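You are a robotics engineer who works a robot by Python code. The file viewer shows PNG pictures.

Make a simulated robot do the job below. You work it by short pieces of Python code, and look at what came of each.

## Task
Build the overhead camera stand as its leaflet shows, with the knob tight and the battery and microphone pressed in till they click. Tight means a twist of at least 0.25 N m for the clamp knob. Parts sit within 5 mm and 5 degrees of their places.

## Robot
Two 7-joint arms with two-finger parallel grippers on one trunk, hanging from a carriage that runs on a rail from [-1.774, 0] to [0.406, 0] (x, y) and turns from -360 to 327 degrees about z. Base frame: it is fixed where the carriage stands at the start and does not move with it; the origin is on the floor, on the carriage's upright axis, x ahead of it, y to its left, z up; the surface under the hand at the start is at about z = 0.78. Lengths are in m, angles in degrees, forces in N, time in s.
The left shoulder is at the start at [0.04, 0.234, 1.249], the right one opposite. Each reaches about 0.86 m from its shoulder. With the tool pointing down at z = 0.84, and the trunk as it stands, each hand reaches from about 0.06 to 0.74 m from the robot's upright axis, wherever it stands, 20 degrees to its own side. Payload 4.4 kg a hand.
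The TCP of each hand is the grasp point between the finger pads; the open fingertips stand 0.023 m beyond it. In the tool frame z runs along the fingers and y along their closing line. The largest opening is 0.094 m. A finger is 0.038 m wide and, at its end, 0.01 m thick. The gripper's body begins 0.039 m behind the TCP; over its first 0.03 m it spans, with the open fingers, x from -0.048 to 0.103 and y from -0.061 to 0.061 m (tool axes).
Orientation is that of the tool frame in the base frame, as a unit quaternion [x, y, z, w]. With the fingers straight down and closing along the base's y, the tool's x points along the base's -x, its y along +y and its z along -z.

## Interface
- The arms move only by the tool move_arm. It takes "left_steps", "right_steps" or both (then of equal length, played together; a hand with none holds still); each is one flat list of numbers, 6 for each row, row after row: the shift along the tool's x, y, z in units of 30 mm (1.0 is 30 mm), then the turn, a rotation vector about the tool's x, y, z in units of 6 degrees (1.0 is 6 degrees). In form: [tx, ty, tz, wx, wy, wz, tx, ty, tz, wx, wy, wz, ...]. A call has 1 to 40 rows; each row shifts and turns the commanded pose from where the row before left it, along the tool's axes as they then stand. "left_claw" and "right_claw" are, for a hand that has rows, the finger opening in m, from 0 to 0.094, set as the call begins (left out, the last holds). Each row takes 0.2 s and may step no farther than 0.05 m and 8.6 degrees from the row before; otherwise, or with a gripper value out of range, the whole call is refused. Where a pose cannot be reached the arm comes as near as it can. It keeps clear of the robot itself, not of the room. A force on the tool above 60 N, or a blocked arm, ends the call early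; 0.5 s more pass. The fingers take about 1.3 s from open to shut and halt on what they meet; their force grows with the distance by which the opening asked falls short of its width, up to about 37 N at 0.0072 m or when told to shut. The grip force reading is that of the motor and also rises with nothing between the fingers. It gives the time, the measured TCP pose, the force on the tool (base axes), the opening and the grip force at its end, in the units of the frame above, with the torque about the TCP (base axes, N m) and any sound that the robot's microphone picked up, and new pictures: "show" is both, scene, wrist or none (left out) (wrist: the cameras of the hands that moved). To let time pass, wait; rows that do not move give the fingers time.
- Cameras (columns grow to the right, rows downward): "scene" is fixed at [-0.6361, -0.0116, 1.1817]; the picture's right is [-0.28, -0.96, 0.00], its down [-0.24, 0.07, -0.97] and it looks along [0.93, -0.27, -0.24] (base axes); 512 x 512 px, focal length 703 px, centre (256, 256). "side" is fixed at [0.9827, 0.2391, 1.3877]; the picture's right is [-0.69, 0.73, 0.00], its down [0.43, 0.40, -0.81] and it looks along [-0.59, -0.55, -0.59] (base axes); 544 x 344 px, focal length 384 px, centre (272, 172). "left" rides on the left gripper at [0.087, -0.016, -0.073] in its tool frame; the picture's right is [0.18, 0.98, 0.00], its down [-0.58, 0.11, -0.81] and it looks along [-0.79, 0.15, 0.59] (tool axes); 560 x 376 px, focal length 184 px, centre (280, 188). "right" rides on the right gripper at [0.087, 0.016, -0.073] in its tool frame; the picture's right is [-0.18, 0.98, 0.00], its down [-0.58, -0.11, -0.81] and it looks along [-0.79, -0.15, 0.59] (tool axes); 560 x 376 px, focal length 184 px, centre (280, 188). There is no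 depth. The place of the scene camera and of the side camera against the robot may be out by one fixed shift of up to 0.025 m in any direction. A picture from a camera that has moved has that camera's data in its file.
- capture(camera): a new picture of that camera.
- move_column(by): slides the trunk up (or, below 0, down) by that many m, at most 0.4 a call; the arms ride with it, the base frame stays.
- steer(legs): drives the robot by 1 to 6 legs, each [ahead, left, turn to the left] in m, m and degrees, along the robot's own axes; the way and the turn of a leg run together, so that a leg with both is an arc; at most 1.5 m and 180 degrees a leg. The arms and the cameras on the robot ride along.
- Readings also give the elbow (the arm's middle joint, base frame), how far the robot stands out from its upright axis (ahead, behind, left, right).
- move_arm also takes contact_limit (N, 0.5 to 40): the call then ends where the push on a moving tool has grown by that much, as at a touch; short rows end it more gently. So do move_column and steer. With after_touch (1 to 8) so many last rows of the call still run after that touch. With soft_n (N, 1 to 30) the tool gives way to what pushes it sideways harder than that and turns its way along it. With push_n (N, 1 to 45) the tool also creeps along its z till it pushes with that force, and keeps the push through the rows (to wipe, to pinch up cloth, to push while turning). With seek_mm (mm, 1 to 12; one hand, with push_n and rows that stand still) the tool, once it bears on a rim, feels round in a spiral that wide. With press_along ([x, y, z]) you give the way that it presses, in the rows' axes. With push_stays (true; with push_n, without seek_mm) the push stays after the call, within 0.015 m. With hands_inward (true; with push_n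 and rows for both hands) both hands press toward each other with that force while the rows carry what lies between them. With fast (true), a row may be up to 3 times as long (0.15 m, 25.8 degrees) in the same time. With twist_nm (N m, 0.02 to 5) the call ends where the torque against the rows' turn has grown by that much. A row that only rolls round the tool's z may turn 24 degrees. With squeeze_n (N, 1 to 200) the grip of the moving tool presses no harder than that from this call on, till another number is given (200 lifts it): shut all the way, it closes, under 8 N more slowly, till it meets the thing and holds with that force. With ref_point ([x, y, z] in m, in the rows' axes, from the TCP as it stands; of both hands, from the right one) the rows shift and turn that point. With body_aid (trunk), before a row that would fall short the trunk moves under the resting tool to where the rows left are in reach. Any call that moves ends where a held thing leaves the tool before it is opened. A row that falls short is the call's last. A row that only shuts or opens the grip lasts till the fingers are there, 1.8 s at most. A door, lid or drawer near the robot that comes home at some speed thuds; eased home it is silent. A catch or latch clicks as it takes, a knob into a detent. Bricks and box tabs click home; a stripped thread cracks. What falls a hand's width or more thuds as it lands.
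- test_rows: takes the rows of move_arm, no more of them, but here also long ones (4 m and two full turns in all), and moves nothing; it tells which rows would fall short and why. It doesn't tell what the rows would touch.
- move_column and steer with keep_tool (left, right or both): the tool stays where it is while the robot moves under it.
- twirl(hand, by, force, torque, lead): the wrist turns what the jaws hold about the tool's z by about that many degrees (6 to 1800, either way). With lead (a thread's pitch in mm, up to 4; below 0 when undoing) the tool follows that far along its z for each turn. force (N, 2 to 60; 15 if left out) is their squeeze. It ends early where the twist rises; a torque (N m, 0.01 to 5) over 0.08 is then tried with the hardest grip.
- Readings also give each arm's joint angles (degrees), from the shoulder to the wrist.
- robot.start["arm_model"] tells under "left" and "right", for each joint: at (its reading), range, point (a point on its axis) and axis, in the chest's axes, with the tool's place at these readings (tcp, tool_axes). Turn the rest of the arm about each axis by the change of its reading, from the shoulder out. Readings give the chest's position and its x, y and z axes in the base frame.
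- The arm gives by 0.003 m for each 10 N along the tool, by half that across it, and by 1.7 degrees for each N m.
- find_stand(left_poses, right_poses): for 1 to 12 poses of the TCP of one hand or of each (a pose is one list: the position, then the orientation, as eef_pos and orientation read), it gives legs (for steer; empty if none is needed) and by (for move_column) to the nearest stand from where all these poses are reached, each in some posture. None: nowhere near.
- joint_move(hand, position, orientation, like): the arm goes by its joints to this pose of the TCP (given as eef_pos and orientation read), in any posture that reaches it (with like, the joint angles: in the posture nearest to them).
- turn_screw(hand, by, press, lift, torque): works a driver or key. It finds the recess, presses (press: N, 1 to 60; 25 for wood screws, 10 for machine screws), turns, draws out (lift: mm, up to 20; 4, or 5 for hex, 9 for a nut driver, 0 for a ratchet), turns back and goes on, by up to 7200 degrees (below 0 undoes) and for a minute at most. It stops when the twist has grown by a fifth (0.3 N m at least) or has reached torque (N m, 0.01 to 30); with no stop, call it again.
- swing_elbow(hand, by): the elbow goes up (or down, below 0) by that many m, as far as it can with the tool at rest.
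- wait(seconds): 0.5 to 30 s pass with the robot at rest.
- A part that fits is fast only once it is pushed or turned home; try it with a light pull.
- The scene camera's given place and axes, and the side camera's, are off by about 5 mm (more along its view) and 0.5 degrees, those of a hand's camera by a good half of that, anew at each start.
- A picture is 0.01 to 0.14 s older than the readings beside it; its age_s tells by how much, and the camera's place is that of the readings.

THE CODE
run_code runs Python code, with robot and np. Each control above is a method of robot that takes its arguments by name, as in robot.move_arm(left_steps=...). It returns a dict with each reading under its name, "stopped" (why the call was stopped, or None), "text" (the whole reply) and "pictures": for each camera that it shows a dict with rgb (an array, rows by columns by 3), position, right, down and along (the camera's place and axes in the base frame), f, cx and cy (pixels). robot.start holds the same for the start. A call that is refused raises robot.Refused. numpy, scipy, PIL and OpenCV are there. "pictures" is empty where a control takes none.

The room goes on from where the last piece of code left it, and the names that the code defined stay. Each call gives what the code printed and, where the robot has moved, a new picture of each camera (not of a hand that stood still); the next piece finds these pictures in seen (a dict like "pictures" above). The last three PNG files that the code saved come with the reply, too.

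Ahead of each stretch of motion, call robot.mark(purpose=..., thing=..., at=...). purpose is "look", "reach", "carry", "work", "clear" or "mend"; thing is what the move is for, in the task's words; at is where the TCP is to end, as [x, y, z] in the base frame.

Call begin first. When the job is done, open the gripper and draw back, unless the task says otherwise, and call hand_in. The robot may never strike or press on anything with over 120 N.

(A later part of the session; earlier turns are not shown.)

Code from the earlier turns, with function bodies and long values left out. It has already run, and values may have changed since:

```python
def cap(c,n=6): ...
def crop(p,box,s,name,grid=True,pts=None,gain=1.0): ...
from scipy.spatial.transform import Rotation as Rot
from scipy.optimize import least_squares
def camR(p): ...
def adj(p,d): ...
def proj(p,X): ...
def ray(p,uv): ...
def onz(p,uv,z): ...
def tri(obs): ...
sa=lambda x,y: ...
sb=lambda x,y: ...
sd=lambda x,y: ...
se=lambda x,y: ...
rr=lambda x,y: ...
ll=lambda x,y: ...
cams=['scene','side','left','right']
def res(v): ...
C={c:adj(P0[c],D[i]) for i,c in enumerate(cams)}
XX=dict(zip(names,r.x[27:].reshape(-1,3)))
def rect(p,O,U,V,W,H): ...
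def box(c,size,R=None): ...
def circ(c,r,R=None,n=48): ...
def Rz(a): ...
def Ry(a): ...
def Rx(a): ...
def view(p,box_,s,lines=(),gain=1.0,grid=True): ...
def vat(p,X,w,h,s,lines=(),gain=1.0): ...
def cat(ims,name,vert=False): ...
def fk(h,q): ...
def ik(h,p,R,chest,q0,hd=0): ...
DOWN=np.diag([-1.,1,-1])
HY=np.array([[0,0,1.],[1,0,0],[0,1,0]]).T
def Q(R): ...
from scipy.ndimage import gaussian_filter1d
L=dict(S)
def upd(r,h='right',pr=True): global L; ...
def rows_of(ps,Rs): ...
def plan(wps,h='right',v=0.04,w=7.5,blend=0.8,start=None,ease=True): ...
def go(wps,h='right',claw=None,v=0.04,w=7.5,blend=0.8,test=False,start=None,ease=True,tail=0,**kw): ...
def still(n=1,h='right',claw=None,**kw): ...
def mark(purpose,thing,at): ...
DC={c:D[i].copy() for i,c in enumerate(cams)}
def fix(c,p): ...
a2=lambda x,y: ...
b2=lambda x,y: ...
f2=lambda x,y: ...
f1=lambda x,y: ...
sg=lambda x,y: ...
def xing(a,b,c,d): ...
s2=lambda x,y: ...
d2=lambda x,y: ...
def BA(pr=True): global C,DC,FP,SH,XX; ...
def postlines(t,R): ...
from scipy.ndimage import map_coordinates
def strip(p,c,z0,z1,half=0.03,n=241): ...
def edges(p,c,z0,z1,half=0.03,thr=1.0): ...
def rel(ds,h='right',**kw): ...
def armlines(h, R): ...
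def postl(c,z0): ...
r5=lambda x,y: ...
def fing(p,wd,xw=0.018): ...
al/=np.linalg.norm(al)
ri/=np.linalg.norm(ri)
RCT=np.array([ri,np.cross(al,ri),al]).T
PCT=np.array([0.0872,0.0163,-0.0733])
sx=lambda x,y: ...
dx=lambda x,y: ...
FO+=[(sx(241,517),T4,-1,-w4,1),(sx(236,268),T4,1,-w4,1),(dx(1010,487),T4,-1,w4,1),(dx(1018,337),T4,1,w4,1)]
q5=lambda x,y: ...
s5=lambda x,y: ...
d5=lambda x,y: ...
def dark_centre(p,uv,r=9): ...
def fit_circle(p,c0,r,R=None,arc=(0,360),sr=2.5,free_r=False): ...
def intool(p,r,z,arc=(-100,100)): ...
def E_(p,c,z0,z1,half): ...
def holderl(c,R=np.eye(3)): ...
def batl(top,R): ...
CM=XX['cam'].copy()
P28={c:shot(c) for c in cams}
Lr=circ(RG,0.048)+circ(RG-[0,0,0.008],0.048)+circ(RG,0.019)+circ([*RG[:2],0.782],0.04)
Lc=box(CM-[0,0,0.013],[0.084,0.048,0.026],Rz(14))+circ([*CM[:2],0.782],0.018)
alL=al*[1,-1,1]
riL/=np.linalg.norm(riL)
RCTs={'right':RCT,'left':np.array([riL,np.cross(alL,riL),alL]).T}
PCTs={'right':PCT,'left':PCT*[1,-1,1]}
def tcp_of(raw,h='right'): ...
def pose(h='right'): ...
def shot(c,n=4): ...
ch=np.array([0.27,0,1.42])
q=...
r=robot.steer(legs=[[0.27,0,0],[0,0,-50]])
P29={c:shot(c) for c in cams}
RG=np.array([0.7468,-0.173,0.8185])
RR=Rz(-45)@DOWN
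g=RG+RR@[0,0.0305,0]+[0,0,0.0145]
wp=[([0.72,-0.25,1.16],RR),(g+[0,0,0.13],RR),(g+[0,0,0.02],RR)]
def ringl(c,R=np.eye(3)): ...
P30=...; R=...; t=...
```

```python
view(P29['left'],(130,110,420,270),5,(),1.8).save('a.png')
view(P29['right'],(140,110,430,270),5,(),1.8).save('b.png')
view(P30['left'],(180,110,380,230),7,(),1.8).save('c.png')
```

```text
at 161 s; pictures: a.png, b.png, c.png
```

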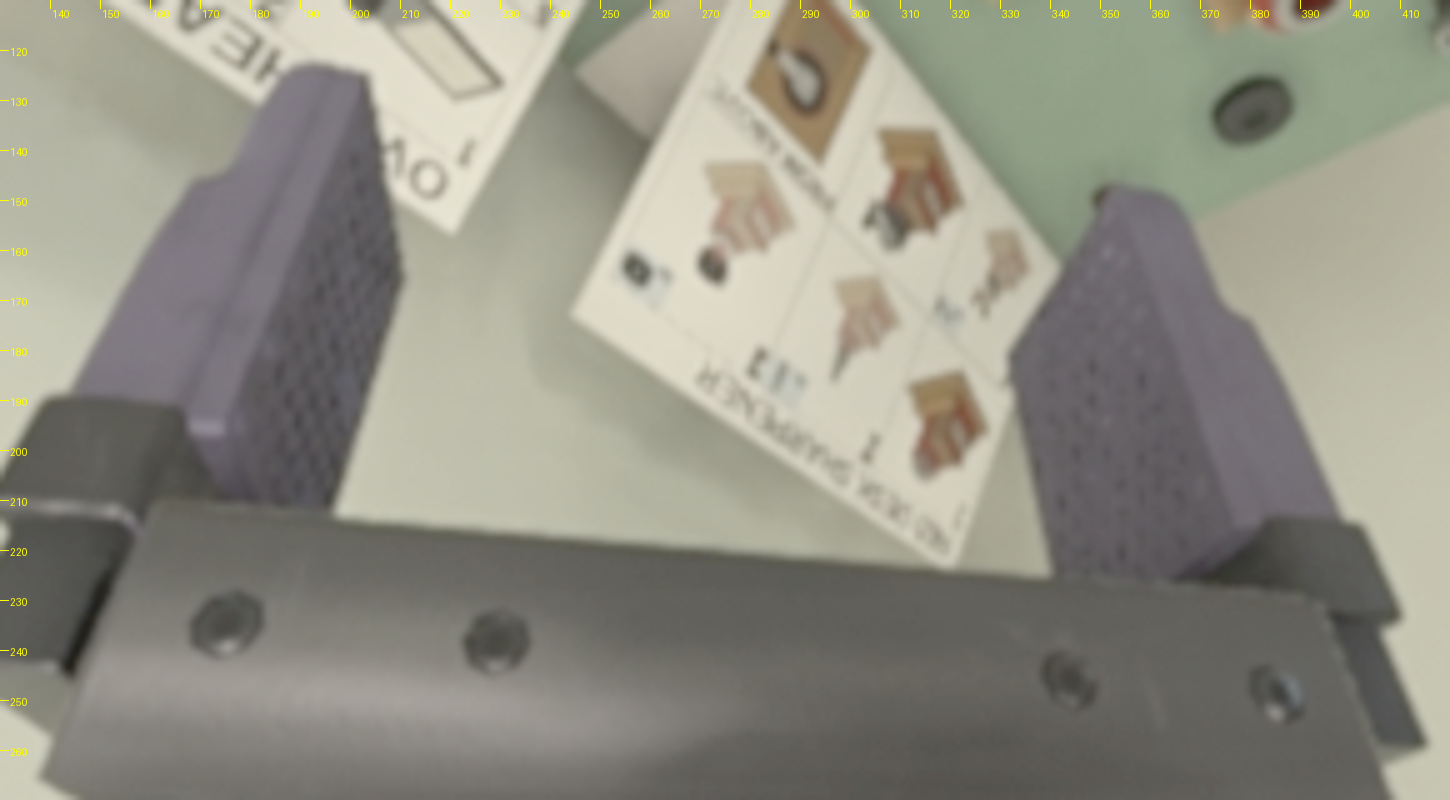

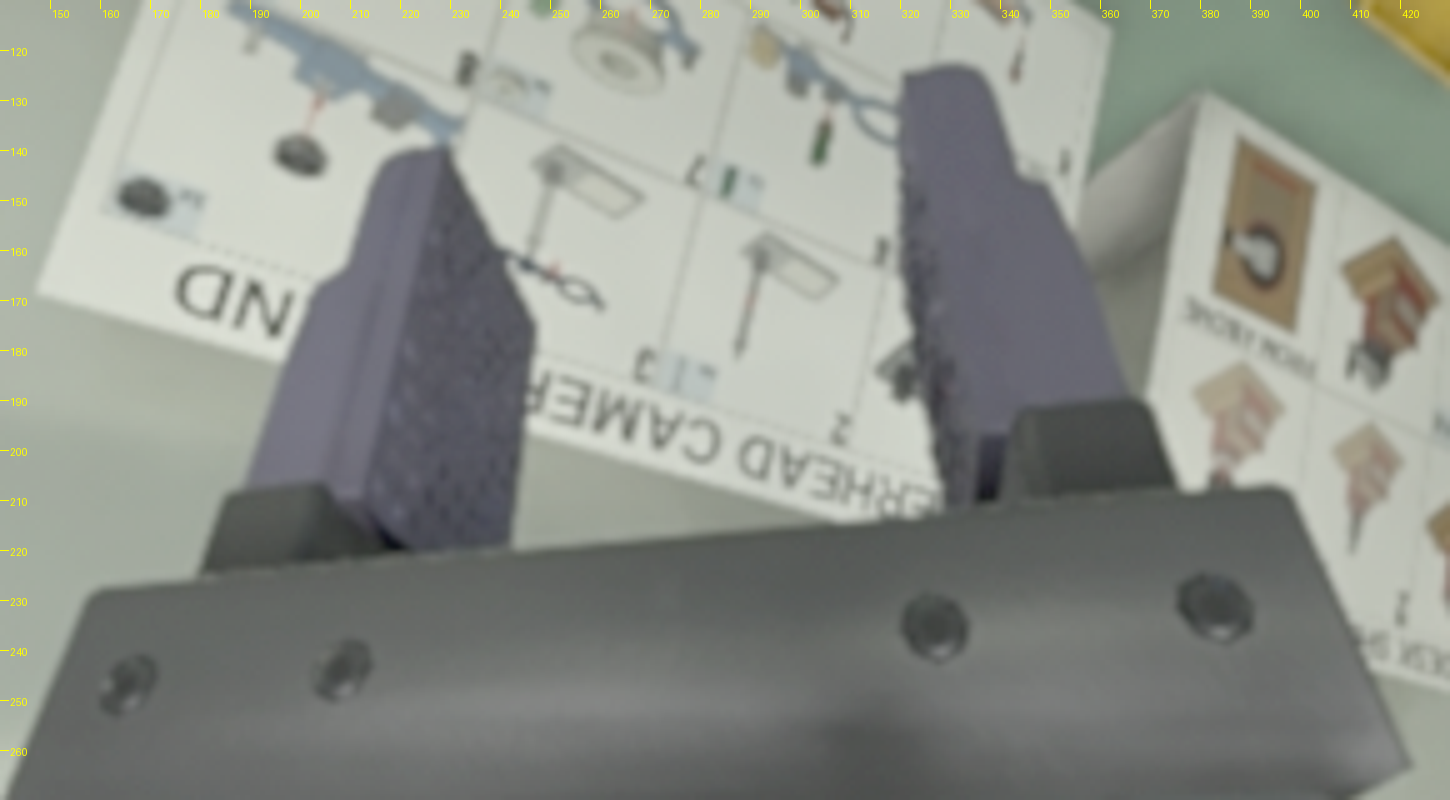

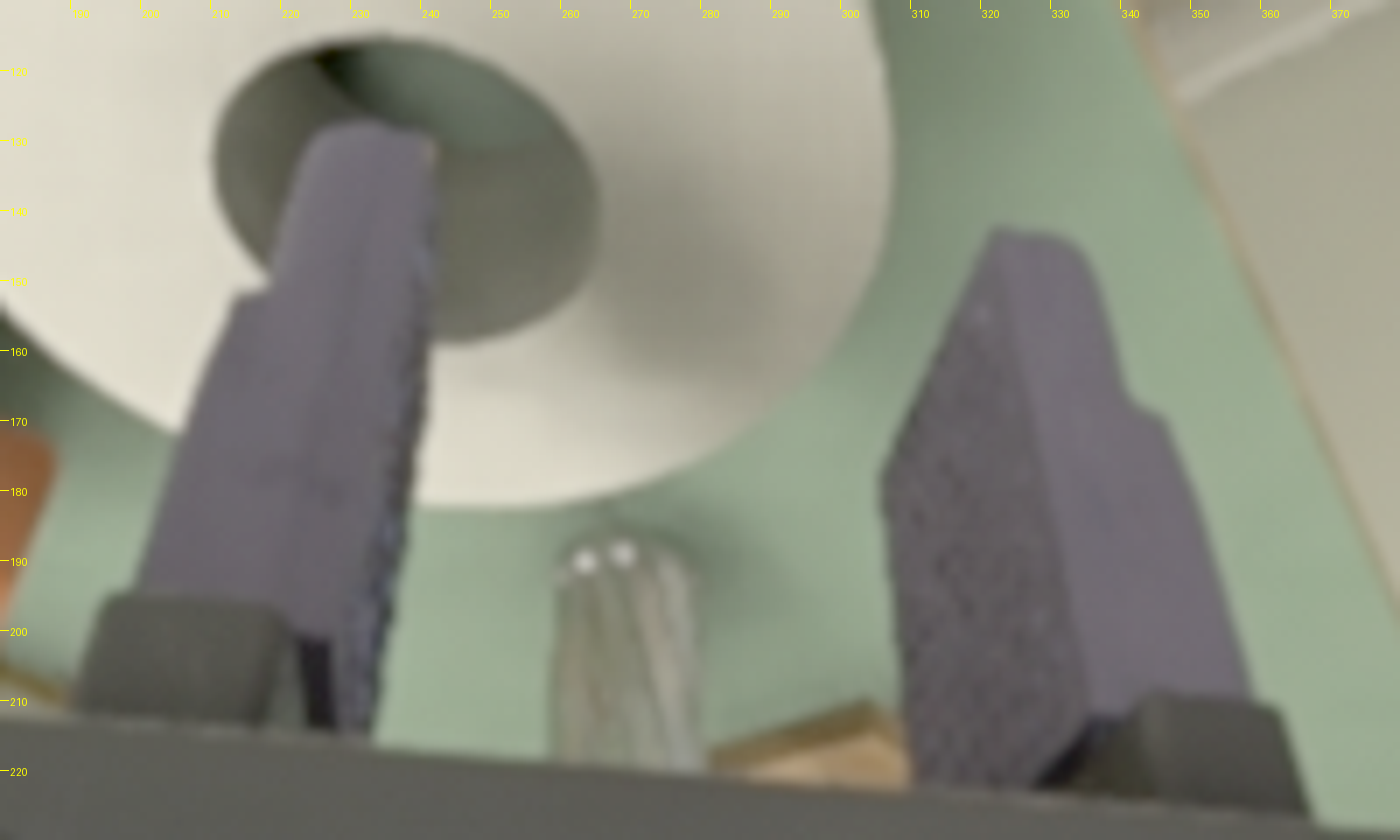

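```python
def toolcam(h,d,rgb=None):
    p={'position':PCTs[h],'right':RCTs[h][:,0],'down':RCTs[h][:,1],'along':RCTs[h][:,2],'f':183.5,'cx':280.,'cy':188.,'rgb':rgb}
    return adj(p,d)
A_=lambda x,y:(130+x/5,110+y/5);B_=lambda x,y:(140+x/5,110+y/5);C_=lambda x,y:(180+x/7,110+y/7)
scL=[A_(226,623),A_(496,641),A_(1070,680),A_(1277,692)];scR=[B_(129,684),B_(343,668),B_(935,626),B_(1216,607)]
fL=[(A_(368,75),1,-0.0939),(A_(405,272),-1,-0.0939),(A_(1109,186),1,0.0939),(A_(1007,356),-1,0.0939),(C_(436,133),1,-0.0496),(C_(992,226),1,0.0496),(C_(878,478),-1,0.0496)]
fR=[(B_(447,145),1,-0.055),(B_(538,322),-1,-0.055),(B_(901,73),1,0.055)]+[(o[0][1],o[2],2*o[3]) for o in FO[:7]]
def res(v):
    cl=toolcam('left',v[:6]);cr=toolcam('right',v[6:12]);x,z,a_,b_=v[12:16];xw,tz,gap=v[16:19];r=[]
    Sx=np.array([[x,-a_,z],[x,-b_,z],[x,b_,z],[x,a_,z]])
    r+=list((proj(cl,Sx)-scL).ravel()/0.3)+list((proj(cr,Sx)-scR).ravel()/0.3)
    for cam,fs in((cl,fL),(cr,fR)):
        for uv,s_,w_ in fs:r+=list((proj(cam,[s_*xw,w_/2+np.sign(w_)*gap,tz])-uv)/0.4)
    r+=list((v[:3])/0.003)+list((v[3:6]-DC['left'][3:])/np.radians(0.25))+list((v[6:9]-DC['right'][:3])/0.0007)+list((v[9:12]-DC['right'][3:])/np.radians(0.12))+[(tz-0.0225)/0.0005]
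    return np.array(r)
o=least_squares(res,np.concatenate([DC['left'],DC['right'],[0.027,-0.05,0.045,0.022,0.018,0.0223,0.0009]]),x_scale=0.001)
print(o.x[:3],np.degrees(o.x[3:6]),o.x[6:9],np.degrees(o.x[9:12]),o.x[12:],np.abs(o.fun).max())
DC['left']=o.x[:6].copy()
p=fix('left',P30['left']['raw']);t,R=p['tcp']
for r_,arc in[(0.05,(-30,215)),(0.05,(-20,80))]:
    c,_,e=fit_circle(p,RG,r_,arc=arc,sr=3);print(c,R.T@(c-t),e)
c,_,e=fit_circle(p,RG,0.05,arc=(-30,215),sr=3)
c2,r2,e=fit_circle(p,c,0.0195,arc=(-30,250),sr=2,free_r=True);print(c2,R.T@(c2-t),r2,e)
view(p,(130,40,400,240),5,circ(c,0.05)+circ(c2,r2)+fing(p,0.0496),1.2).save('a.png')
```

```text
[ 0.001  -0.0026 -0.0013] [ 0.0925  0.1787 -0.0368] [ 0.0003 -0.0014  0.0013] [-0.2648  0.2774  0.0635] [ 0.0257 -0.048   0.0393  0.0215  0.018   0.0225  0.0008] 3.538750685655714
[ 0.7472 -0.1748  0.8172] [-0.0012 -0.029   0.0358] 0.7805512455644271
[ 0.7438 -0.1735  0.8207] [ 0.0021 -0.0305  0.0323] 0.1397076601817164
[ 0.7471 -0.1747  0.8172] [-0.0011 -0.029   0.0358] 0.019871174984611564 0.11285571822522872
at 161 s; pictures: a.png
```

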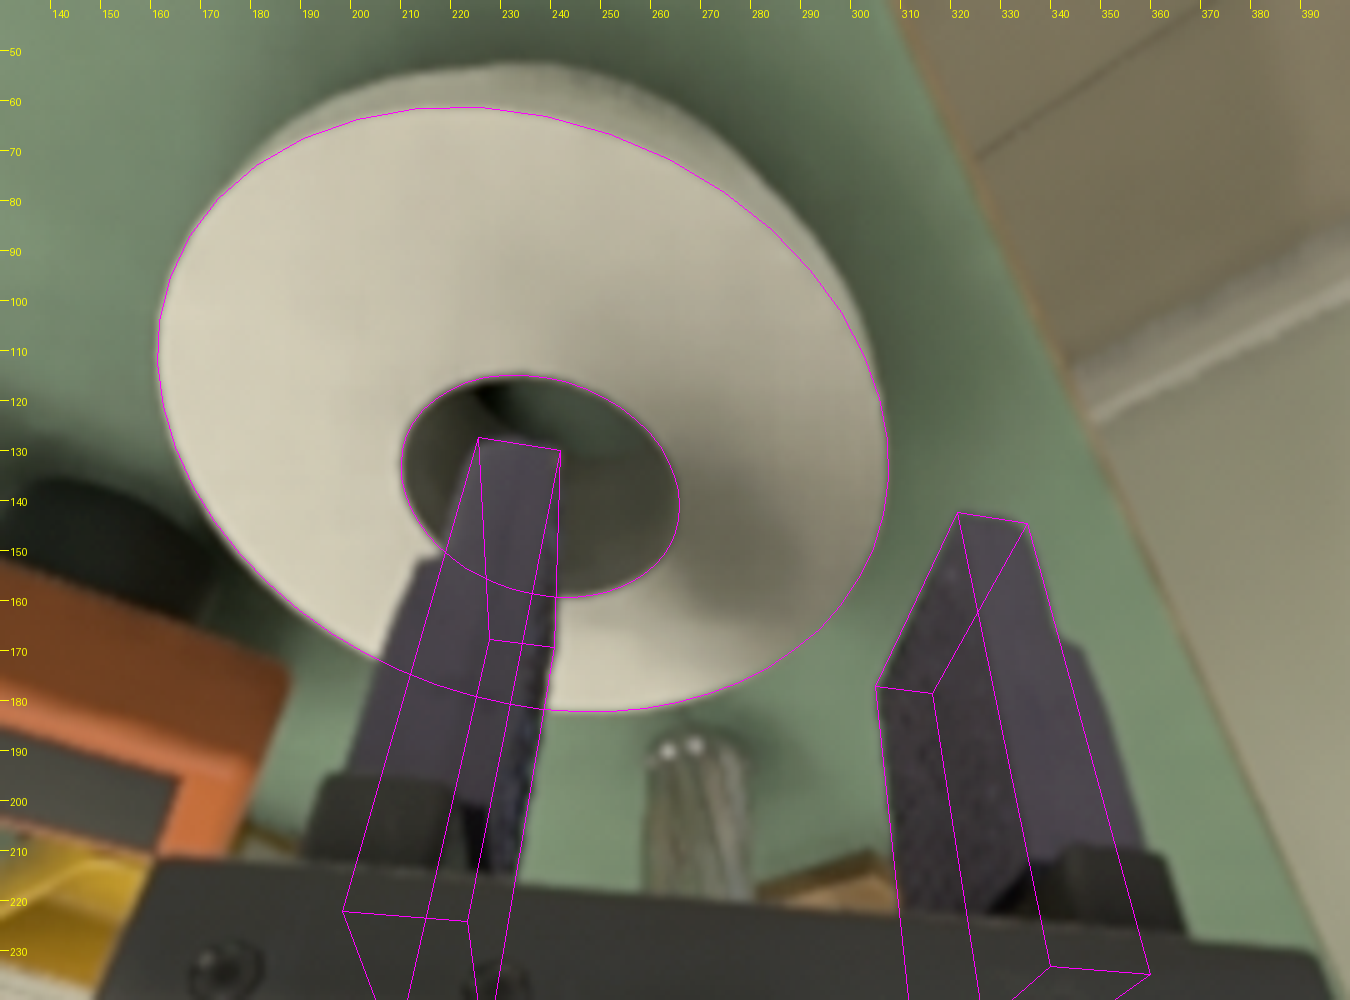

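```python
d=R@[-0.0009,0.0012,0.008]
r=rel([d]+[[0,0,-0.0029]]*5,'left',contact_limit=4)
p=shot('left');t,R=p['tcp'];print(t)
c,_,e=fit_circle(p,RG+[0,-0.0015,-0.001],0.05,arc=(-10,200),sr=4);print(c,R.T@(c-t),e)
view(p,(130,40,400,240),5,circ(c,0.05)+circ(c,0.02),1.2).save('a.png')
```

```text
t: 162.4
left_eef_pos: [0.7686, -0.1524, 0.8312]
left_orientation: [0.383, 0.924, 0.0, 0.0]
left_force: [-0.1, -0.3, 0.7]
left_ft_torque: [-0.03, 0.01, 0.03]
left_grip_width: 0.0496
left_gripper_force: 0.0
left_joint angles: [42.1, 40.5, -88.2, 77.6, 56.7, -55.0, 51.7]
left_elbow: [0.7735, 0.1062, 1.1928]
left joints allow a turn about the tool's z of: [240.0, -190.0]
chest position: [0.2681, 0.0, 1.4205]
--
[ 0.7685 -0.1534  0.8319]
[ 0.7474 -0.1753  0.8181] [-0.0008 -0.0303  0.0139] 1.405185695271096
at 162 s; pictures: scene, left, side, a.png
```

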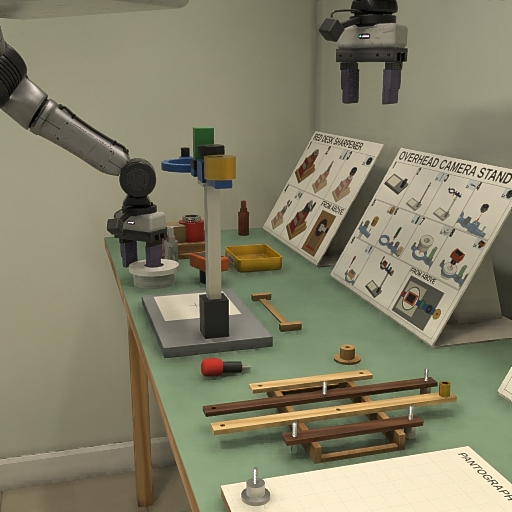

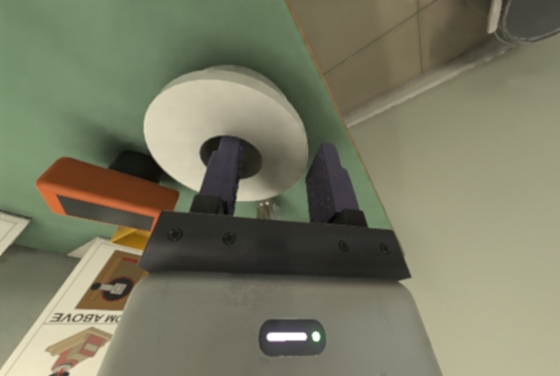

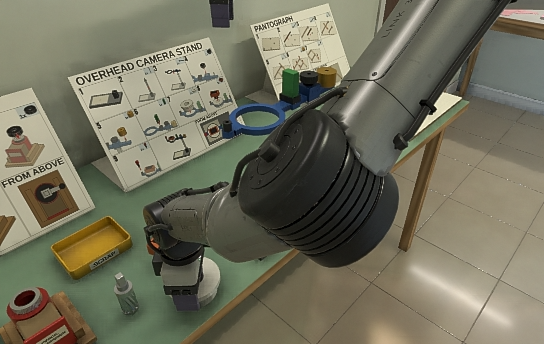

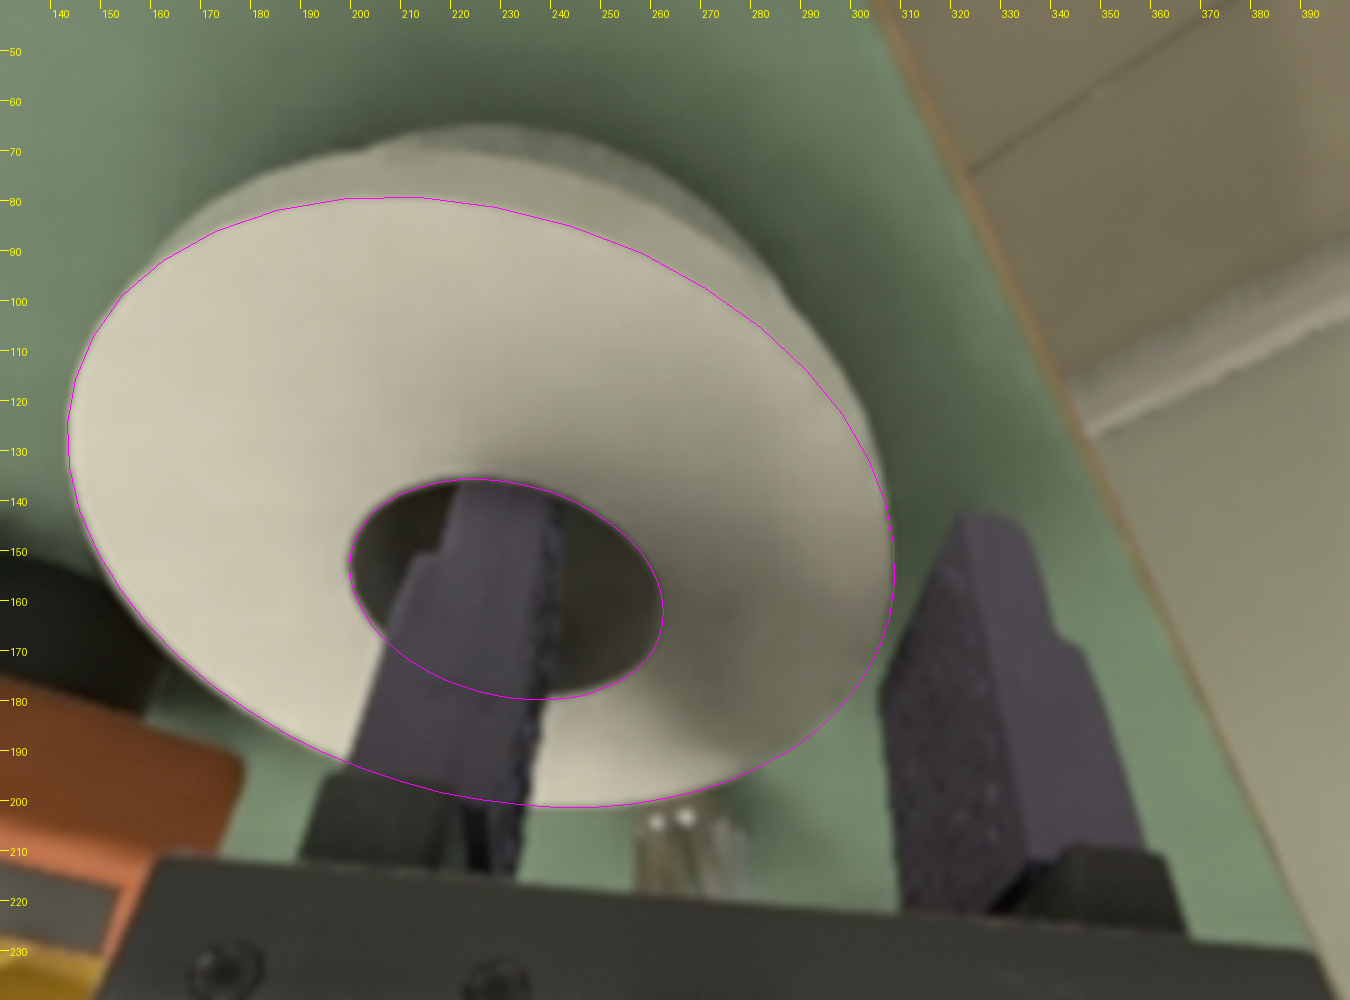

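```python
still(1,'left',claw=0.0)
def fit_disc(p,c0,R0,circles,sr=3):
    """6-dof (5) fit; circles: list of (radius, z, arc)"""
    c=np.array(c0,float);R_=R0.copy()
    for it in range(4):
        Ps=[];Es=[];Ns=[];Ws=[]
        for r_,z_,arc in circles:
            a=np.radians(np.arange(arc[0],arc[1],4.));mk=lambda a:np.stack([r_*np.cos(a),r_*np.sin(a),0*a+z_],1)
            uv=proj(p,c+mk(a)@R_.T);tn=proj(p,c+mk(a+.01)@R_.T)-uv
            n=np.stack([tn[:,1],-tn[:,0]],1);n/=np.linalg.norm(n,axis=1)[:,None]
            s_=sr if it<2 else 1.5
            s=np.linspace(-s_-1,s_+1,int((2*s_+2)*10)+1);G=uv[:,None]+s[None,:,None]*n[:,None]-0.5
            pr=np.stack([map_coordinates(p['rgb'][...,k].astype(float),[G[...,1],G[...,0]],order=3) for k in range(3)],-1)
            g=np.linalg.norm(gaussian_filter1d(pr,5,axis=1,order=1),axis=2)[:,10:-10];k=g.argmax(1)
            Ps.append(mk(a));Es.append(uv+s[10:-10][k][:,None]*n);Ns.append(n);Ws.append(np.minimum(g.max(1)/np.median(g.max(1)),1))
        Ps,Es,Ns,Ws=map(np.concatenate,(Ps,Es,Ns,Ws))
        f=lambda v:Ws*((proj(p,c+v[:3]+Ps@(R_@Rot.from_rotvec([v[3],v[4],0]).as_matrix()).T)-Es)*Ns).sum(1)
        o=least_squares(f,np.zeros(5),loss='cauchy',f_scale=0.3,x_scale=[.001]*3+[.02]*2);v=o.x
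        c=c+v[:3];R_=R_@Rot.from_rotvec([v[3],v[4],0]).as_matrix()
    return c,R_,np.median(np.abs(o.fun))
RC=[(0.05,0,(-10,15)),(0.05,0,(75,260)),(0.0199,0,(-10,110)),(0.0199,0,(160,250))]
p=shot('left');t,R=p['tcp'];print(t)
c,Rr,e=fit_disc(p,t+R@[0,-0.0295,0.0139],np.eye(3),RC);print(R.T@(c-t),R.T@Rr[:,2],e)
ring_t=R.T@(c-t)
view(p,(130,40,400,240),4,ringl(c,Rr),1.2).save('a.png')
AR=np.array([0.5245,-0.2165,1.053])
c,Ra,e=fit_disc(P29['side'],AR,np.eye(3),[(0.042,0,(120,330)),(0.053,0,(200,300))],sr=1.5);print(c,Ra[:,2],e)
def aringl(c,R=np.eye(3)): return circ(c,0.042,R)+circ(c,0.053,R)+circ(c-R@[0,0,0.01],0.053,R)+circ(c+R@[0.074,0,0.016],0.007,R)
cat([vat(P29['scene'],AR,80,40,12,aringl(AR),1.5),vat(P29['side'],AR,80,50,12,aringl(AR),1.5)],'b.png',True)
```

```text
t: 167.5
left_eef_pos: [0.768, -0.1518, 0.8312]
left_orientation: [0.383, 0.924, -0.001, 0.0]
left_force: [0.5, 0.2, 0.9]
left_mean force: [-0.04, 0.02, 0.03]
left_ft_torque: [-0.03, -0.04, 0.01]
left_grip_width: 0.0397
left_gripper_force: 36.8
left_joint angles: [42.0, 40.6, -88.2, 77.5, 56.7, -54.9, 51.6]
left_elbow: [0.7739, 0.1088, 1.1925]
left joints allow a turn about the tool's z of: [240.0, -190.0]
chest position: [0.2681, 0.0, 1.4205]
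--
[ 0.7679 -0.153   0.8313]
[-0.0008 -0.0288  0.0135] [ 0.0035  0.0018 -1.    ] 0.11055463371851852
[ 0.5146 -0.2289  1.0445] [-0.0191 -0.0213  0.9996] 0.09923467603813174
box [153, 141, 233, 181] s 12
box [218, 90, 298, 140] s 12
at 168 s; pictures: scene, left, side, a.png, b.png
```

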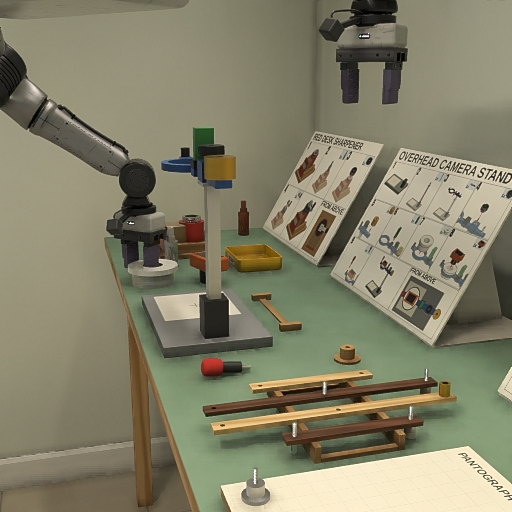

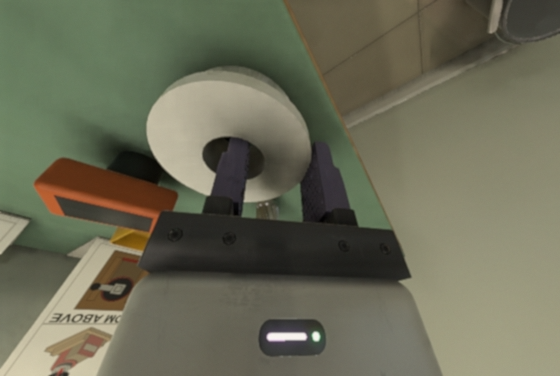

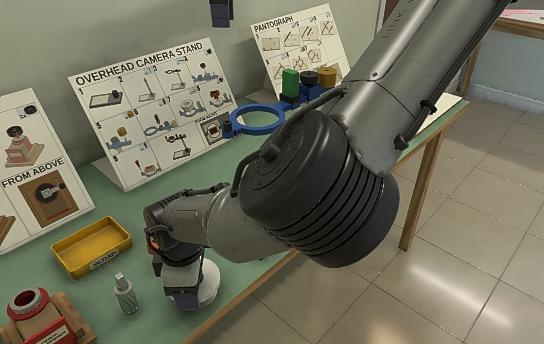

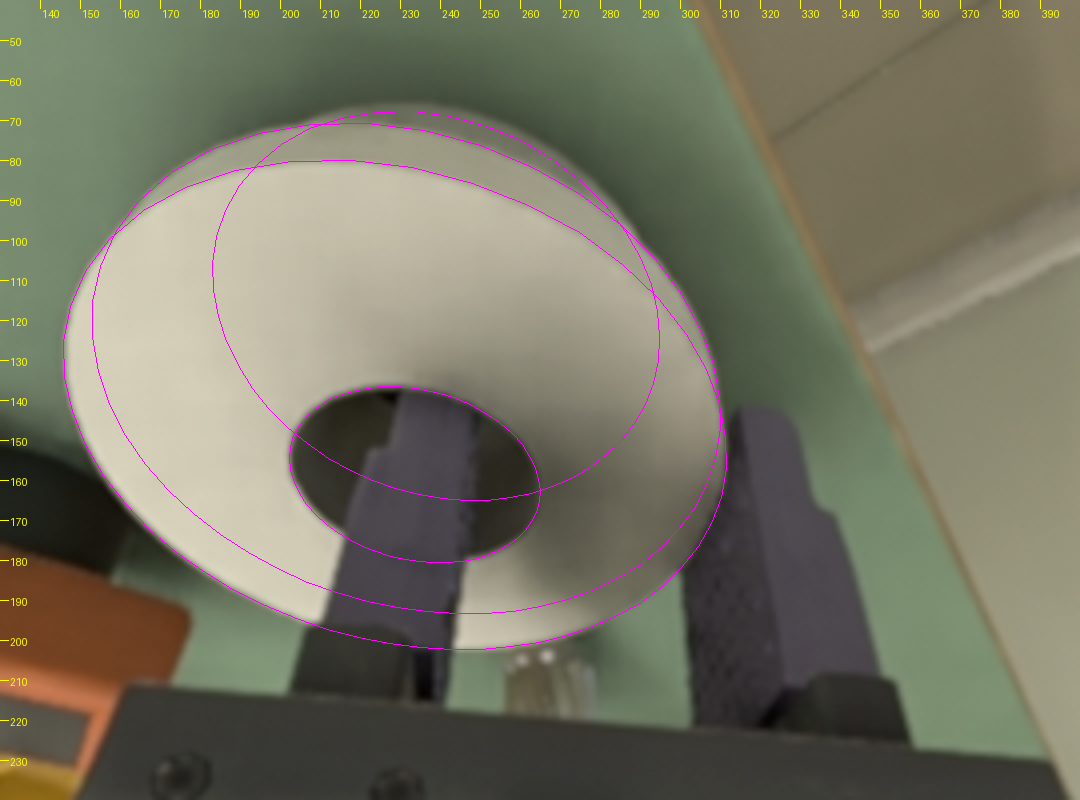

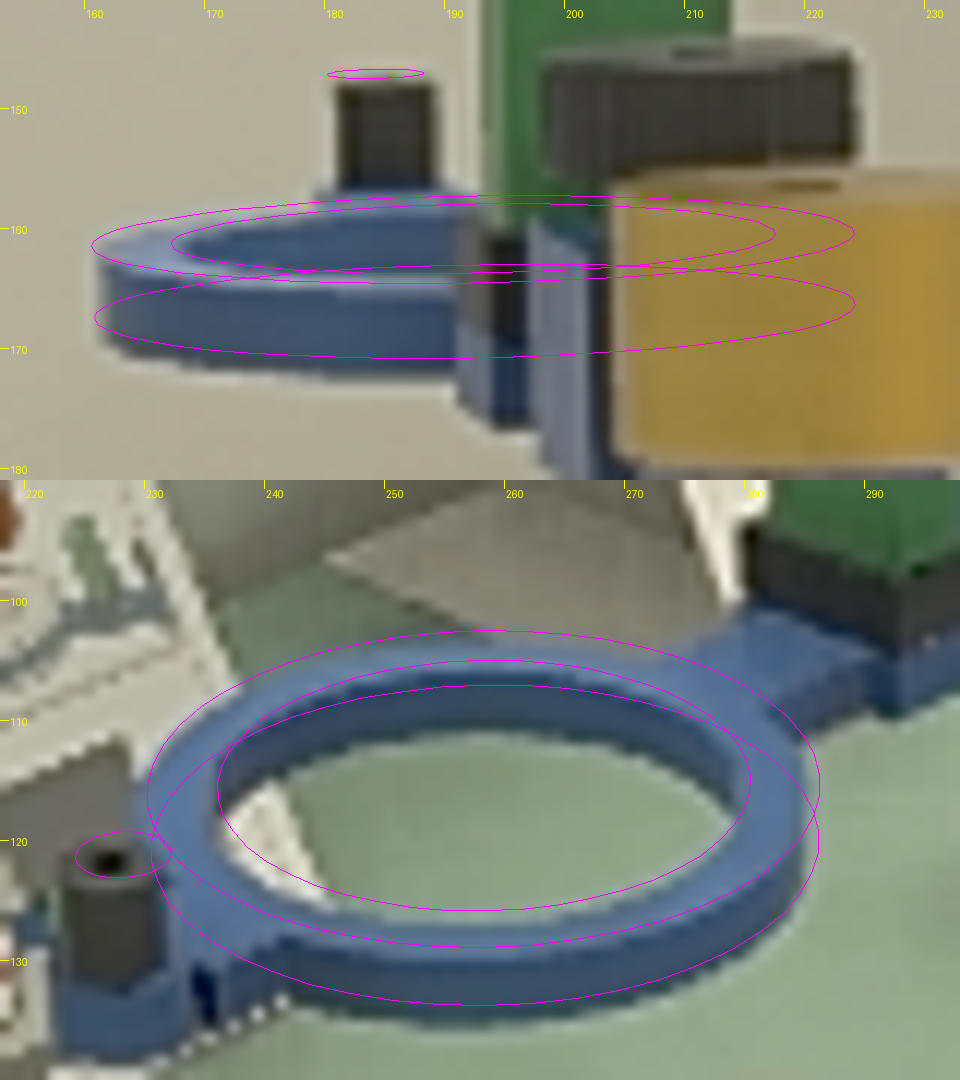

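```python
AR=np.array([0.526,-0.2175,1.0515])
off=-(RR@ring_t)*[1,1,0]
tgt=AR+off+[0,0,0.0515+0.007]
wp=[(t+[0,0,0.07],RR),(np.array([0.70,-0.155,1.115])+off,RR),(np.array([0.545,-0.205,1.137])+off,RR),(tgt,RR)]
mark('carry','ring light',tgt-[0,0,0.035])
def ringl(c,R=np.eye(3)): return circ(c,0.05,R)+circ(c,0.02,R)+circ(c-R@[0,0,0.01],0.05,R)+circ(c-R@[0,0,0.038],0.042,R)
if go(wp,'left',test=True,v=0.035):
    go(wp,'left',tail=2,v=0.035)
    P31={c:shot(c) for c in ['left','scene','side']}
    p=P31['left'];t,R=p['tcp'];print(t,R)
    c,Rr,e=fit_disc(p,t+R@ring_t,np.eye(3),RC);print(c,R.T@(c-t),Rr[:,2],e)
    Lh=ringl(c,Rr)+aringl(AR)
    view(p,(110,20,380,220),5,Lh,1.2).save('a.png')
    cat([vat(P31['scene'],AR+[0,0,0.02],90,50,12,Lh,1.5),vat(P31['side'],AR+[0,0,0.02],90,70,10,Lh,1.5)],'b.png',True)
```

```text
15 rows: every row is in reach
t: 171.2
left_eef_pos: [0.5452, -0.1976, 1.1086]
left_orientation: [0.381, 0.925, 0.004, 0.001]
left_force: [0.1, -0.3, -0.7]
left_mean force: [-0.1, 0.03, -0.99]
left_ft_torque: [0.01, 0.01, -0.02]
left_grip_width: 0.0397
left_gripper_force: 37.0
left_joint angles: [58.3, 32.5, -85.2, 129.2, 61.5, -97.1, 98.9]
left_elbow: [0.79, 0.0166, 1.245]
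left joints allow a turn about the tool's z of: [290.0, -80.0]
chest position: [0.2682, 0.0001, 1.4207]
--
[ 0.5467 -0.197   1.1091] [[-0.7094  0.7048  0.0038]
 [ 0.7048  0.7093  0.0054]
 [ 0.0012  0.0065 -1.    ]]
[ 0.527  -0.2181  1.0953] [-0.0009 -0.0289  0.0136] [-0.0075 -0.0098  0.9999] 0.09839153043463557
box [148, 125, 238, 175] s 12
box [212, 71, 302, 141] s 10
at 171 s; pictures: scene, left, side, a.png, b.png
```

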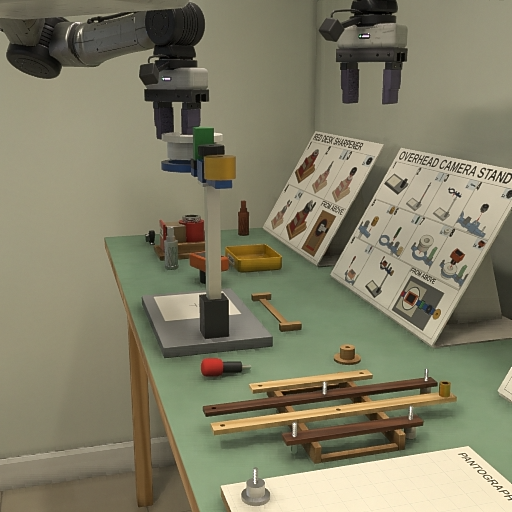

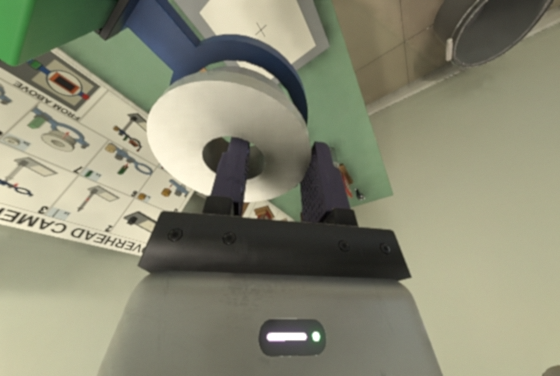

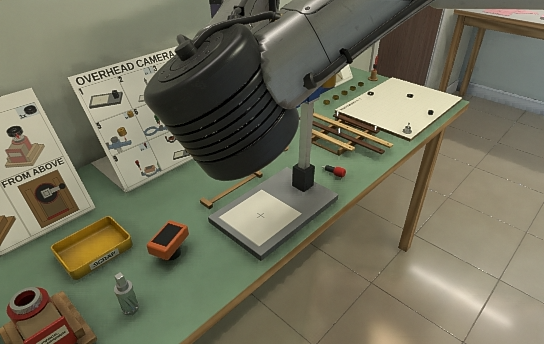

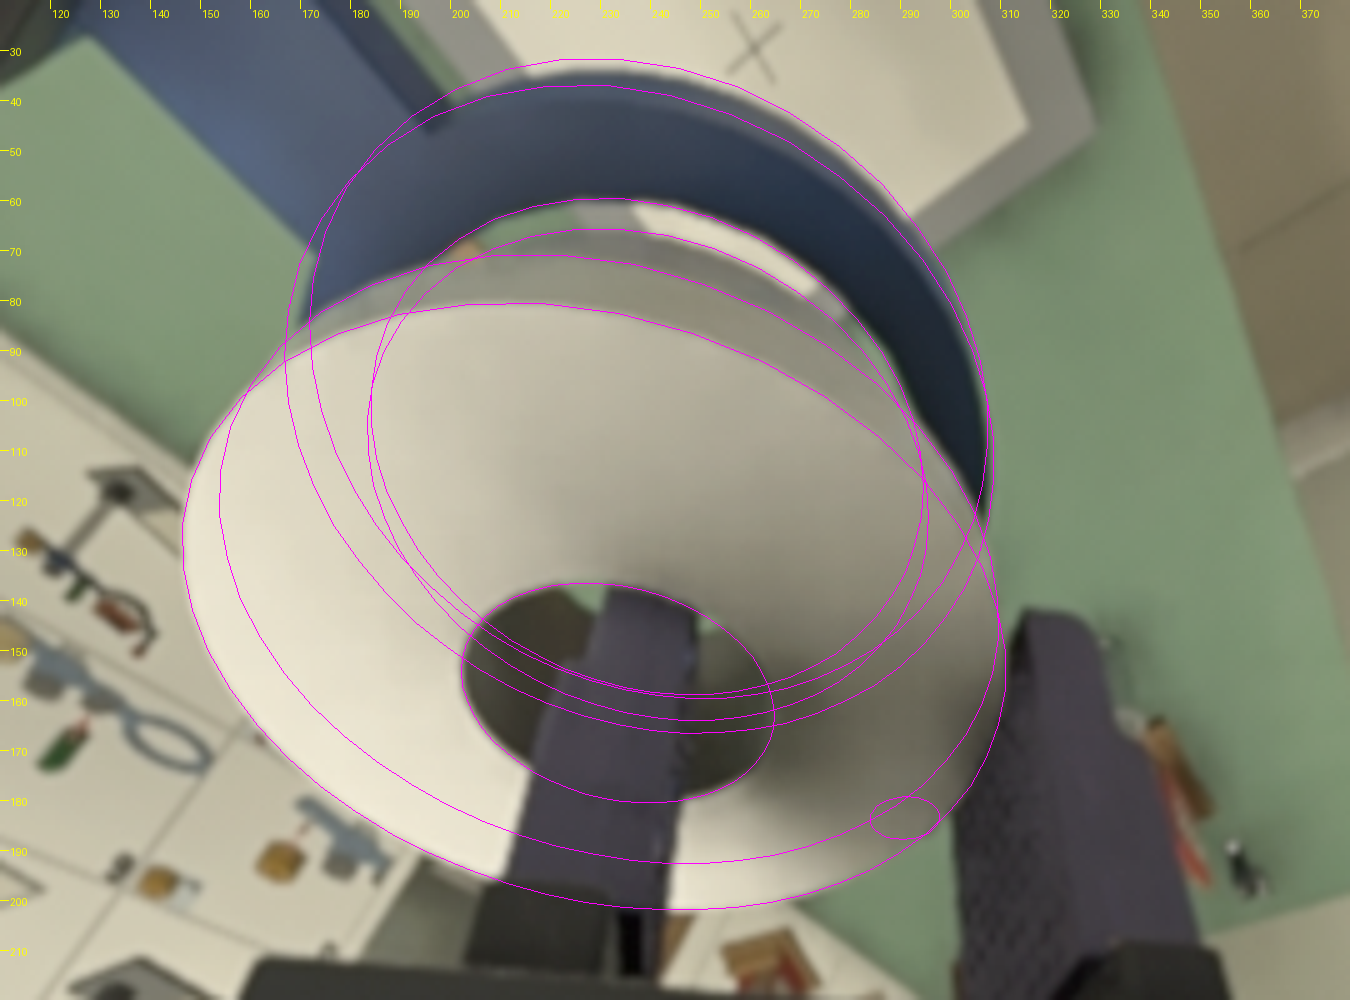

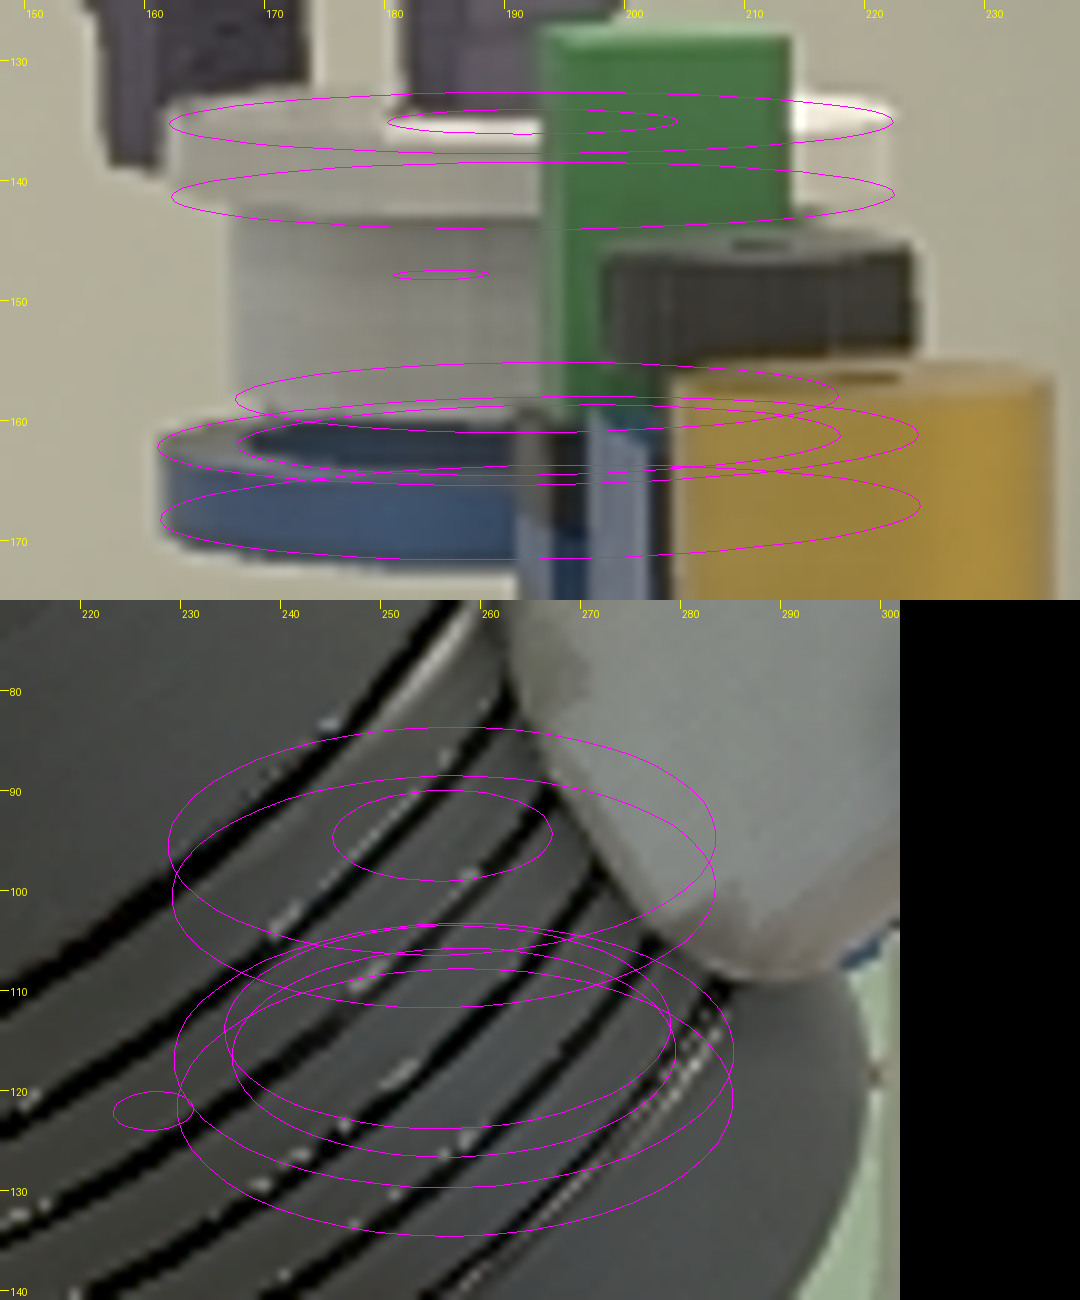

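```python
r=rel([[-0.001,-0.0004,-0.003]]+[[0,0,-0.002]]*4+[[0,0,-0.005]]*6,'left',contact_limit=4)
P32={c:shot(c) for c in ['left','scene']}
p=P32['left'];t,R=p['tcp'];print(t)
c,Rr,e=fit_disc(p,t+R@ring_t,np.eye(3),RC);print(c,R.T@(c-t),Rr[:,2],e)
view(p,(110,20,380,220),4,(),1.2).save('a.png')
vat(P32['scene'],AR+[0,0,0.01],90,50,12,(),1.5).save('b.png')
```

```text
t: 175.3
left_eef_pos: [0.5449, -0.1966, 1.101]
left_orientation: [0.381, 0.925, 0.001, -0.001]
left_force: [0.2, 0.5, -0.3]
left_ft_torque: [-0.04, 0.02, 0.01]
left_grip_width: 0.0397
left_gripper_force: 37.0
left_joint angles: [58.0, 32.8, -86.2, 128.8, 60.5, -95.6, 98.7]
left_elbow: [0.7899, 0.0208, 1.2464]
left joints allow a turn about the tool's z of: [300.0, -80.0]
chest position: [0.2682, 0.0001, 1.421]
stopped in row 7 (left hand): the force on the tool changed by as much as was asked; the commanded pose now lies on the row's line, as far along as the tool got
--
[ 0.5458 -0.1967  1.1008]
[ 0.5261 -0.2179  1.0872] [-0.0009 -0.0289  0.0136] [ 0.0005 -0.0038  1.    ] 0.10297282399791935
box [148, 131, 238, 181] s 12
at 175 s; pictures: scene, left, side, a.png, b.png
```

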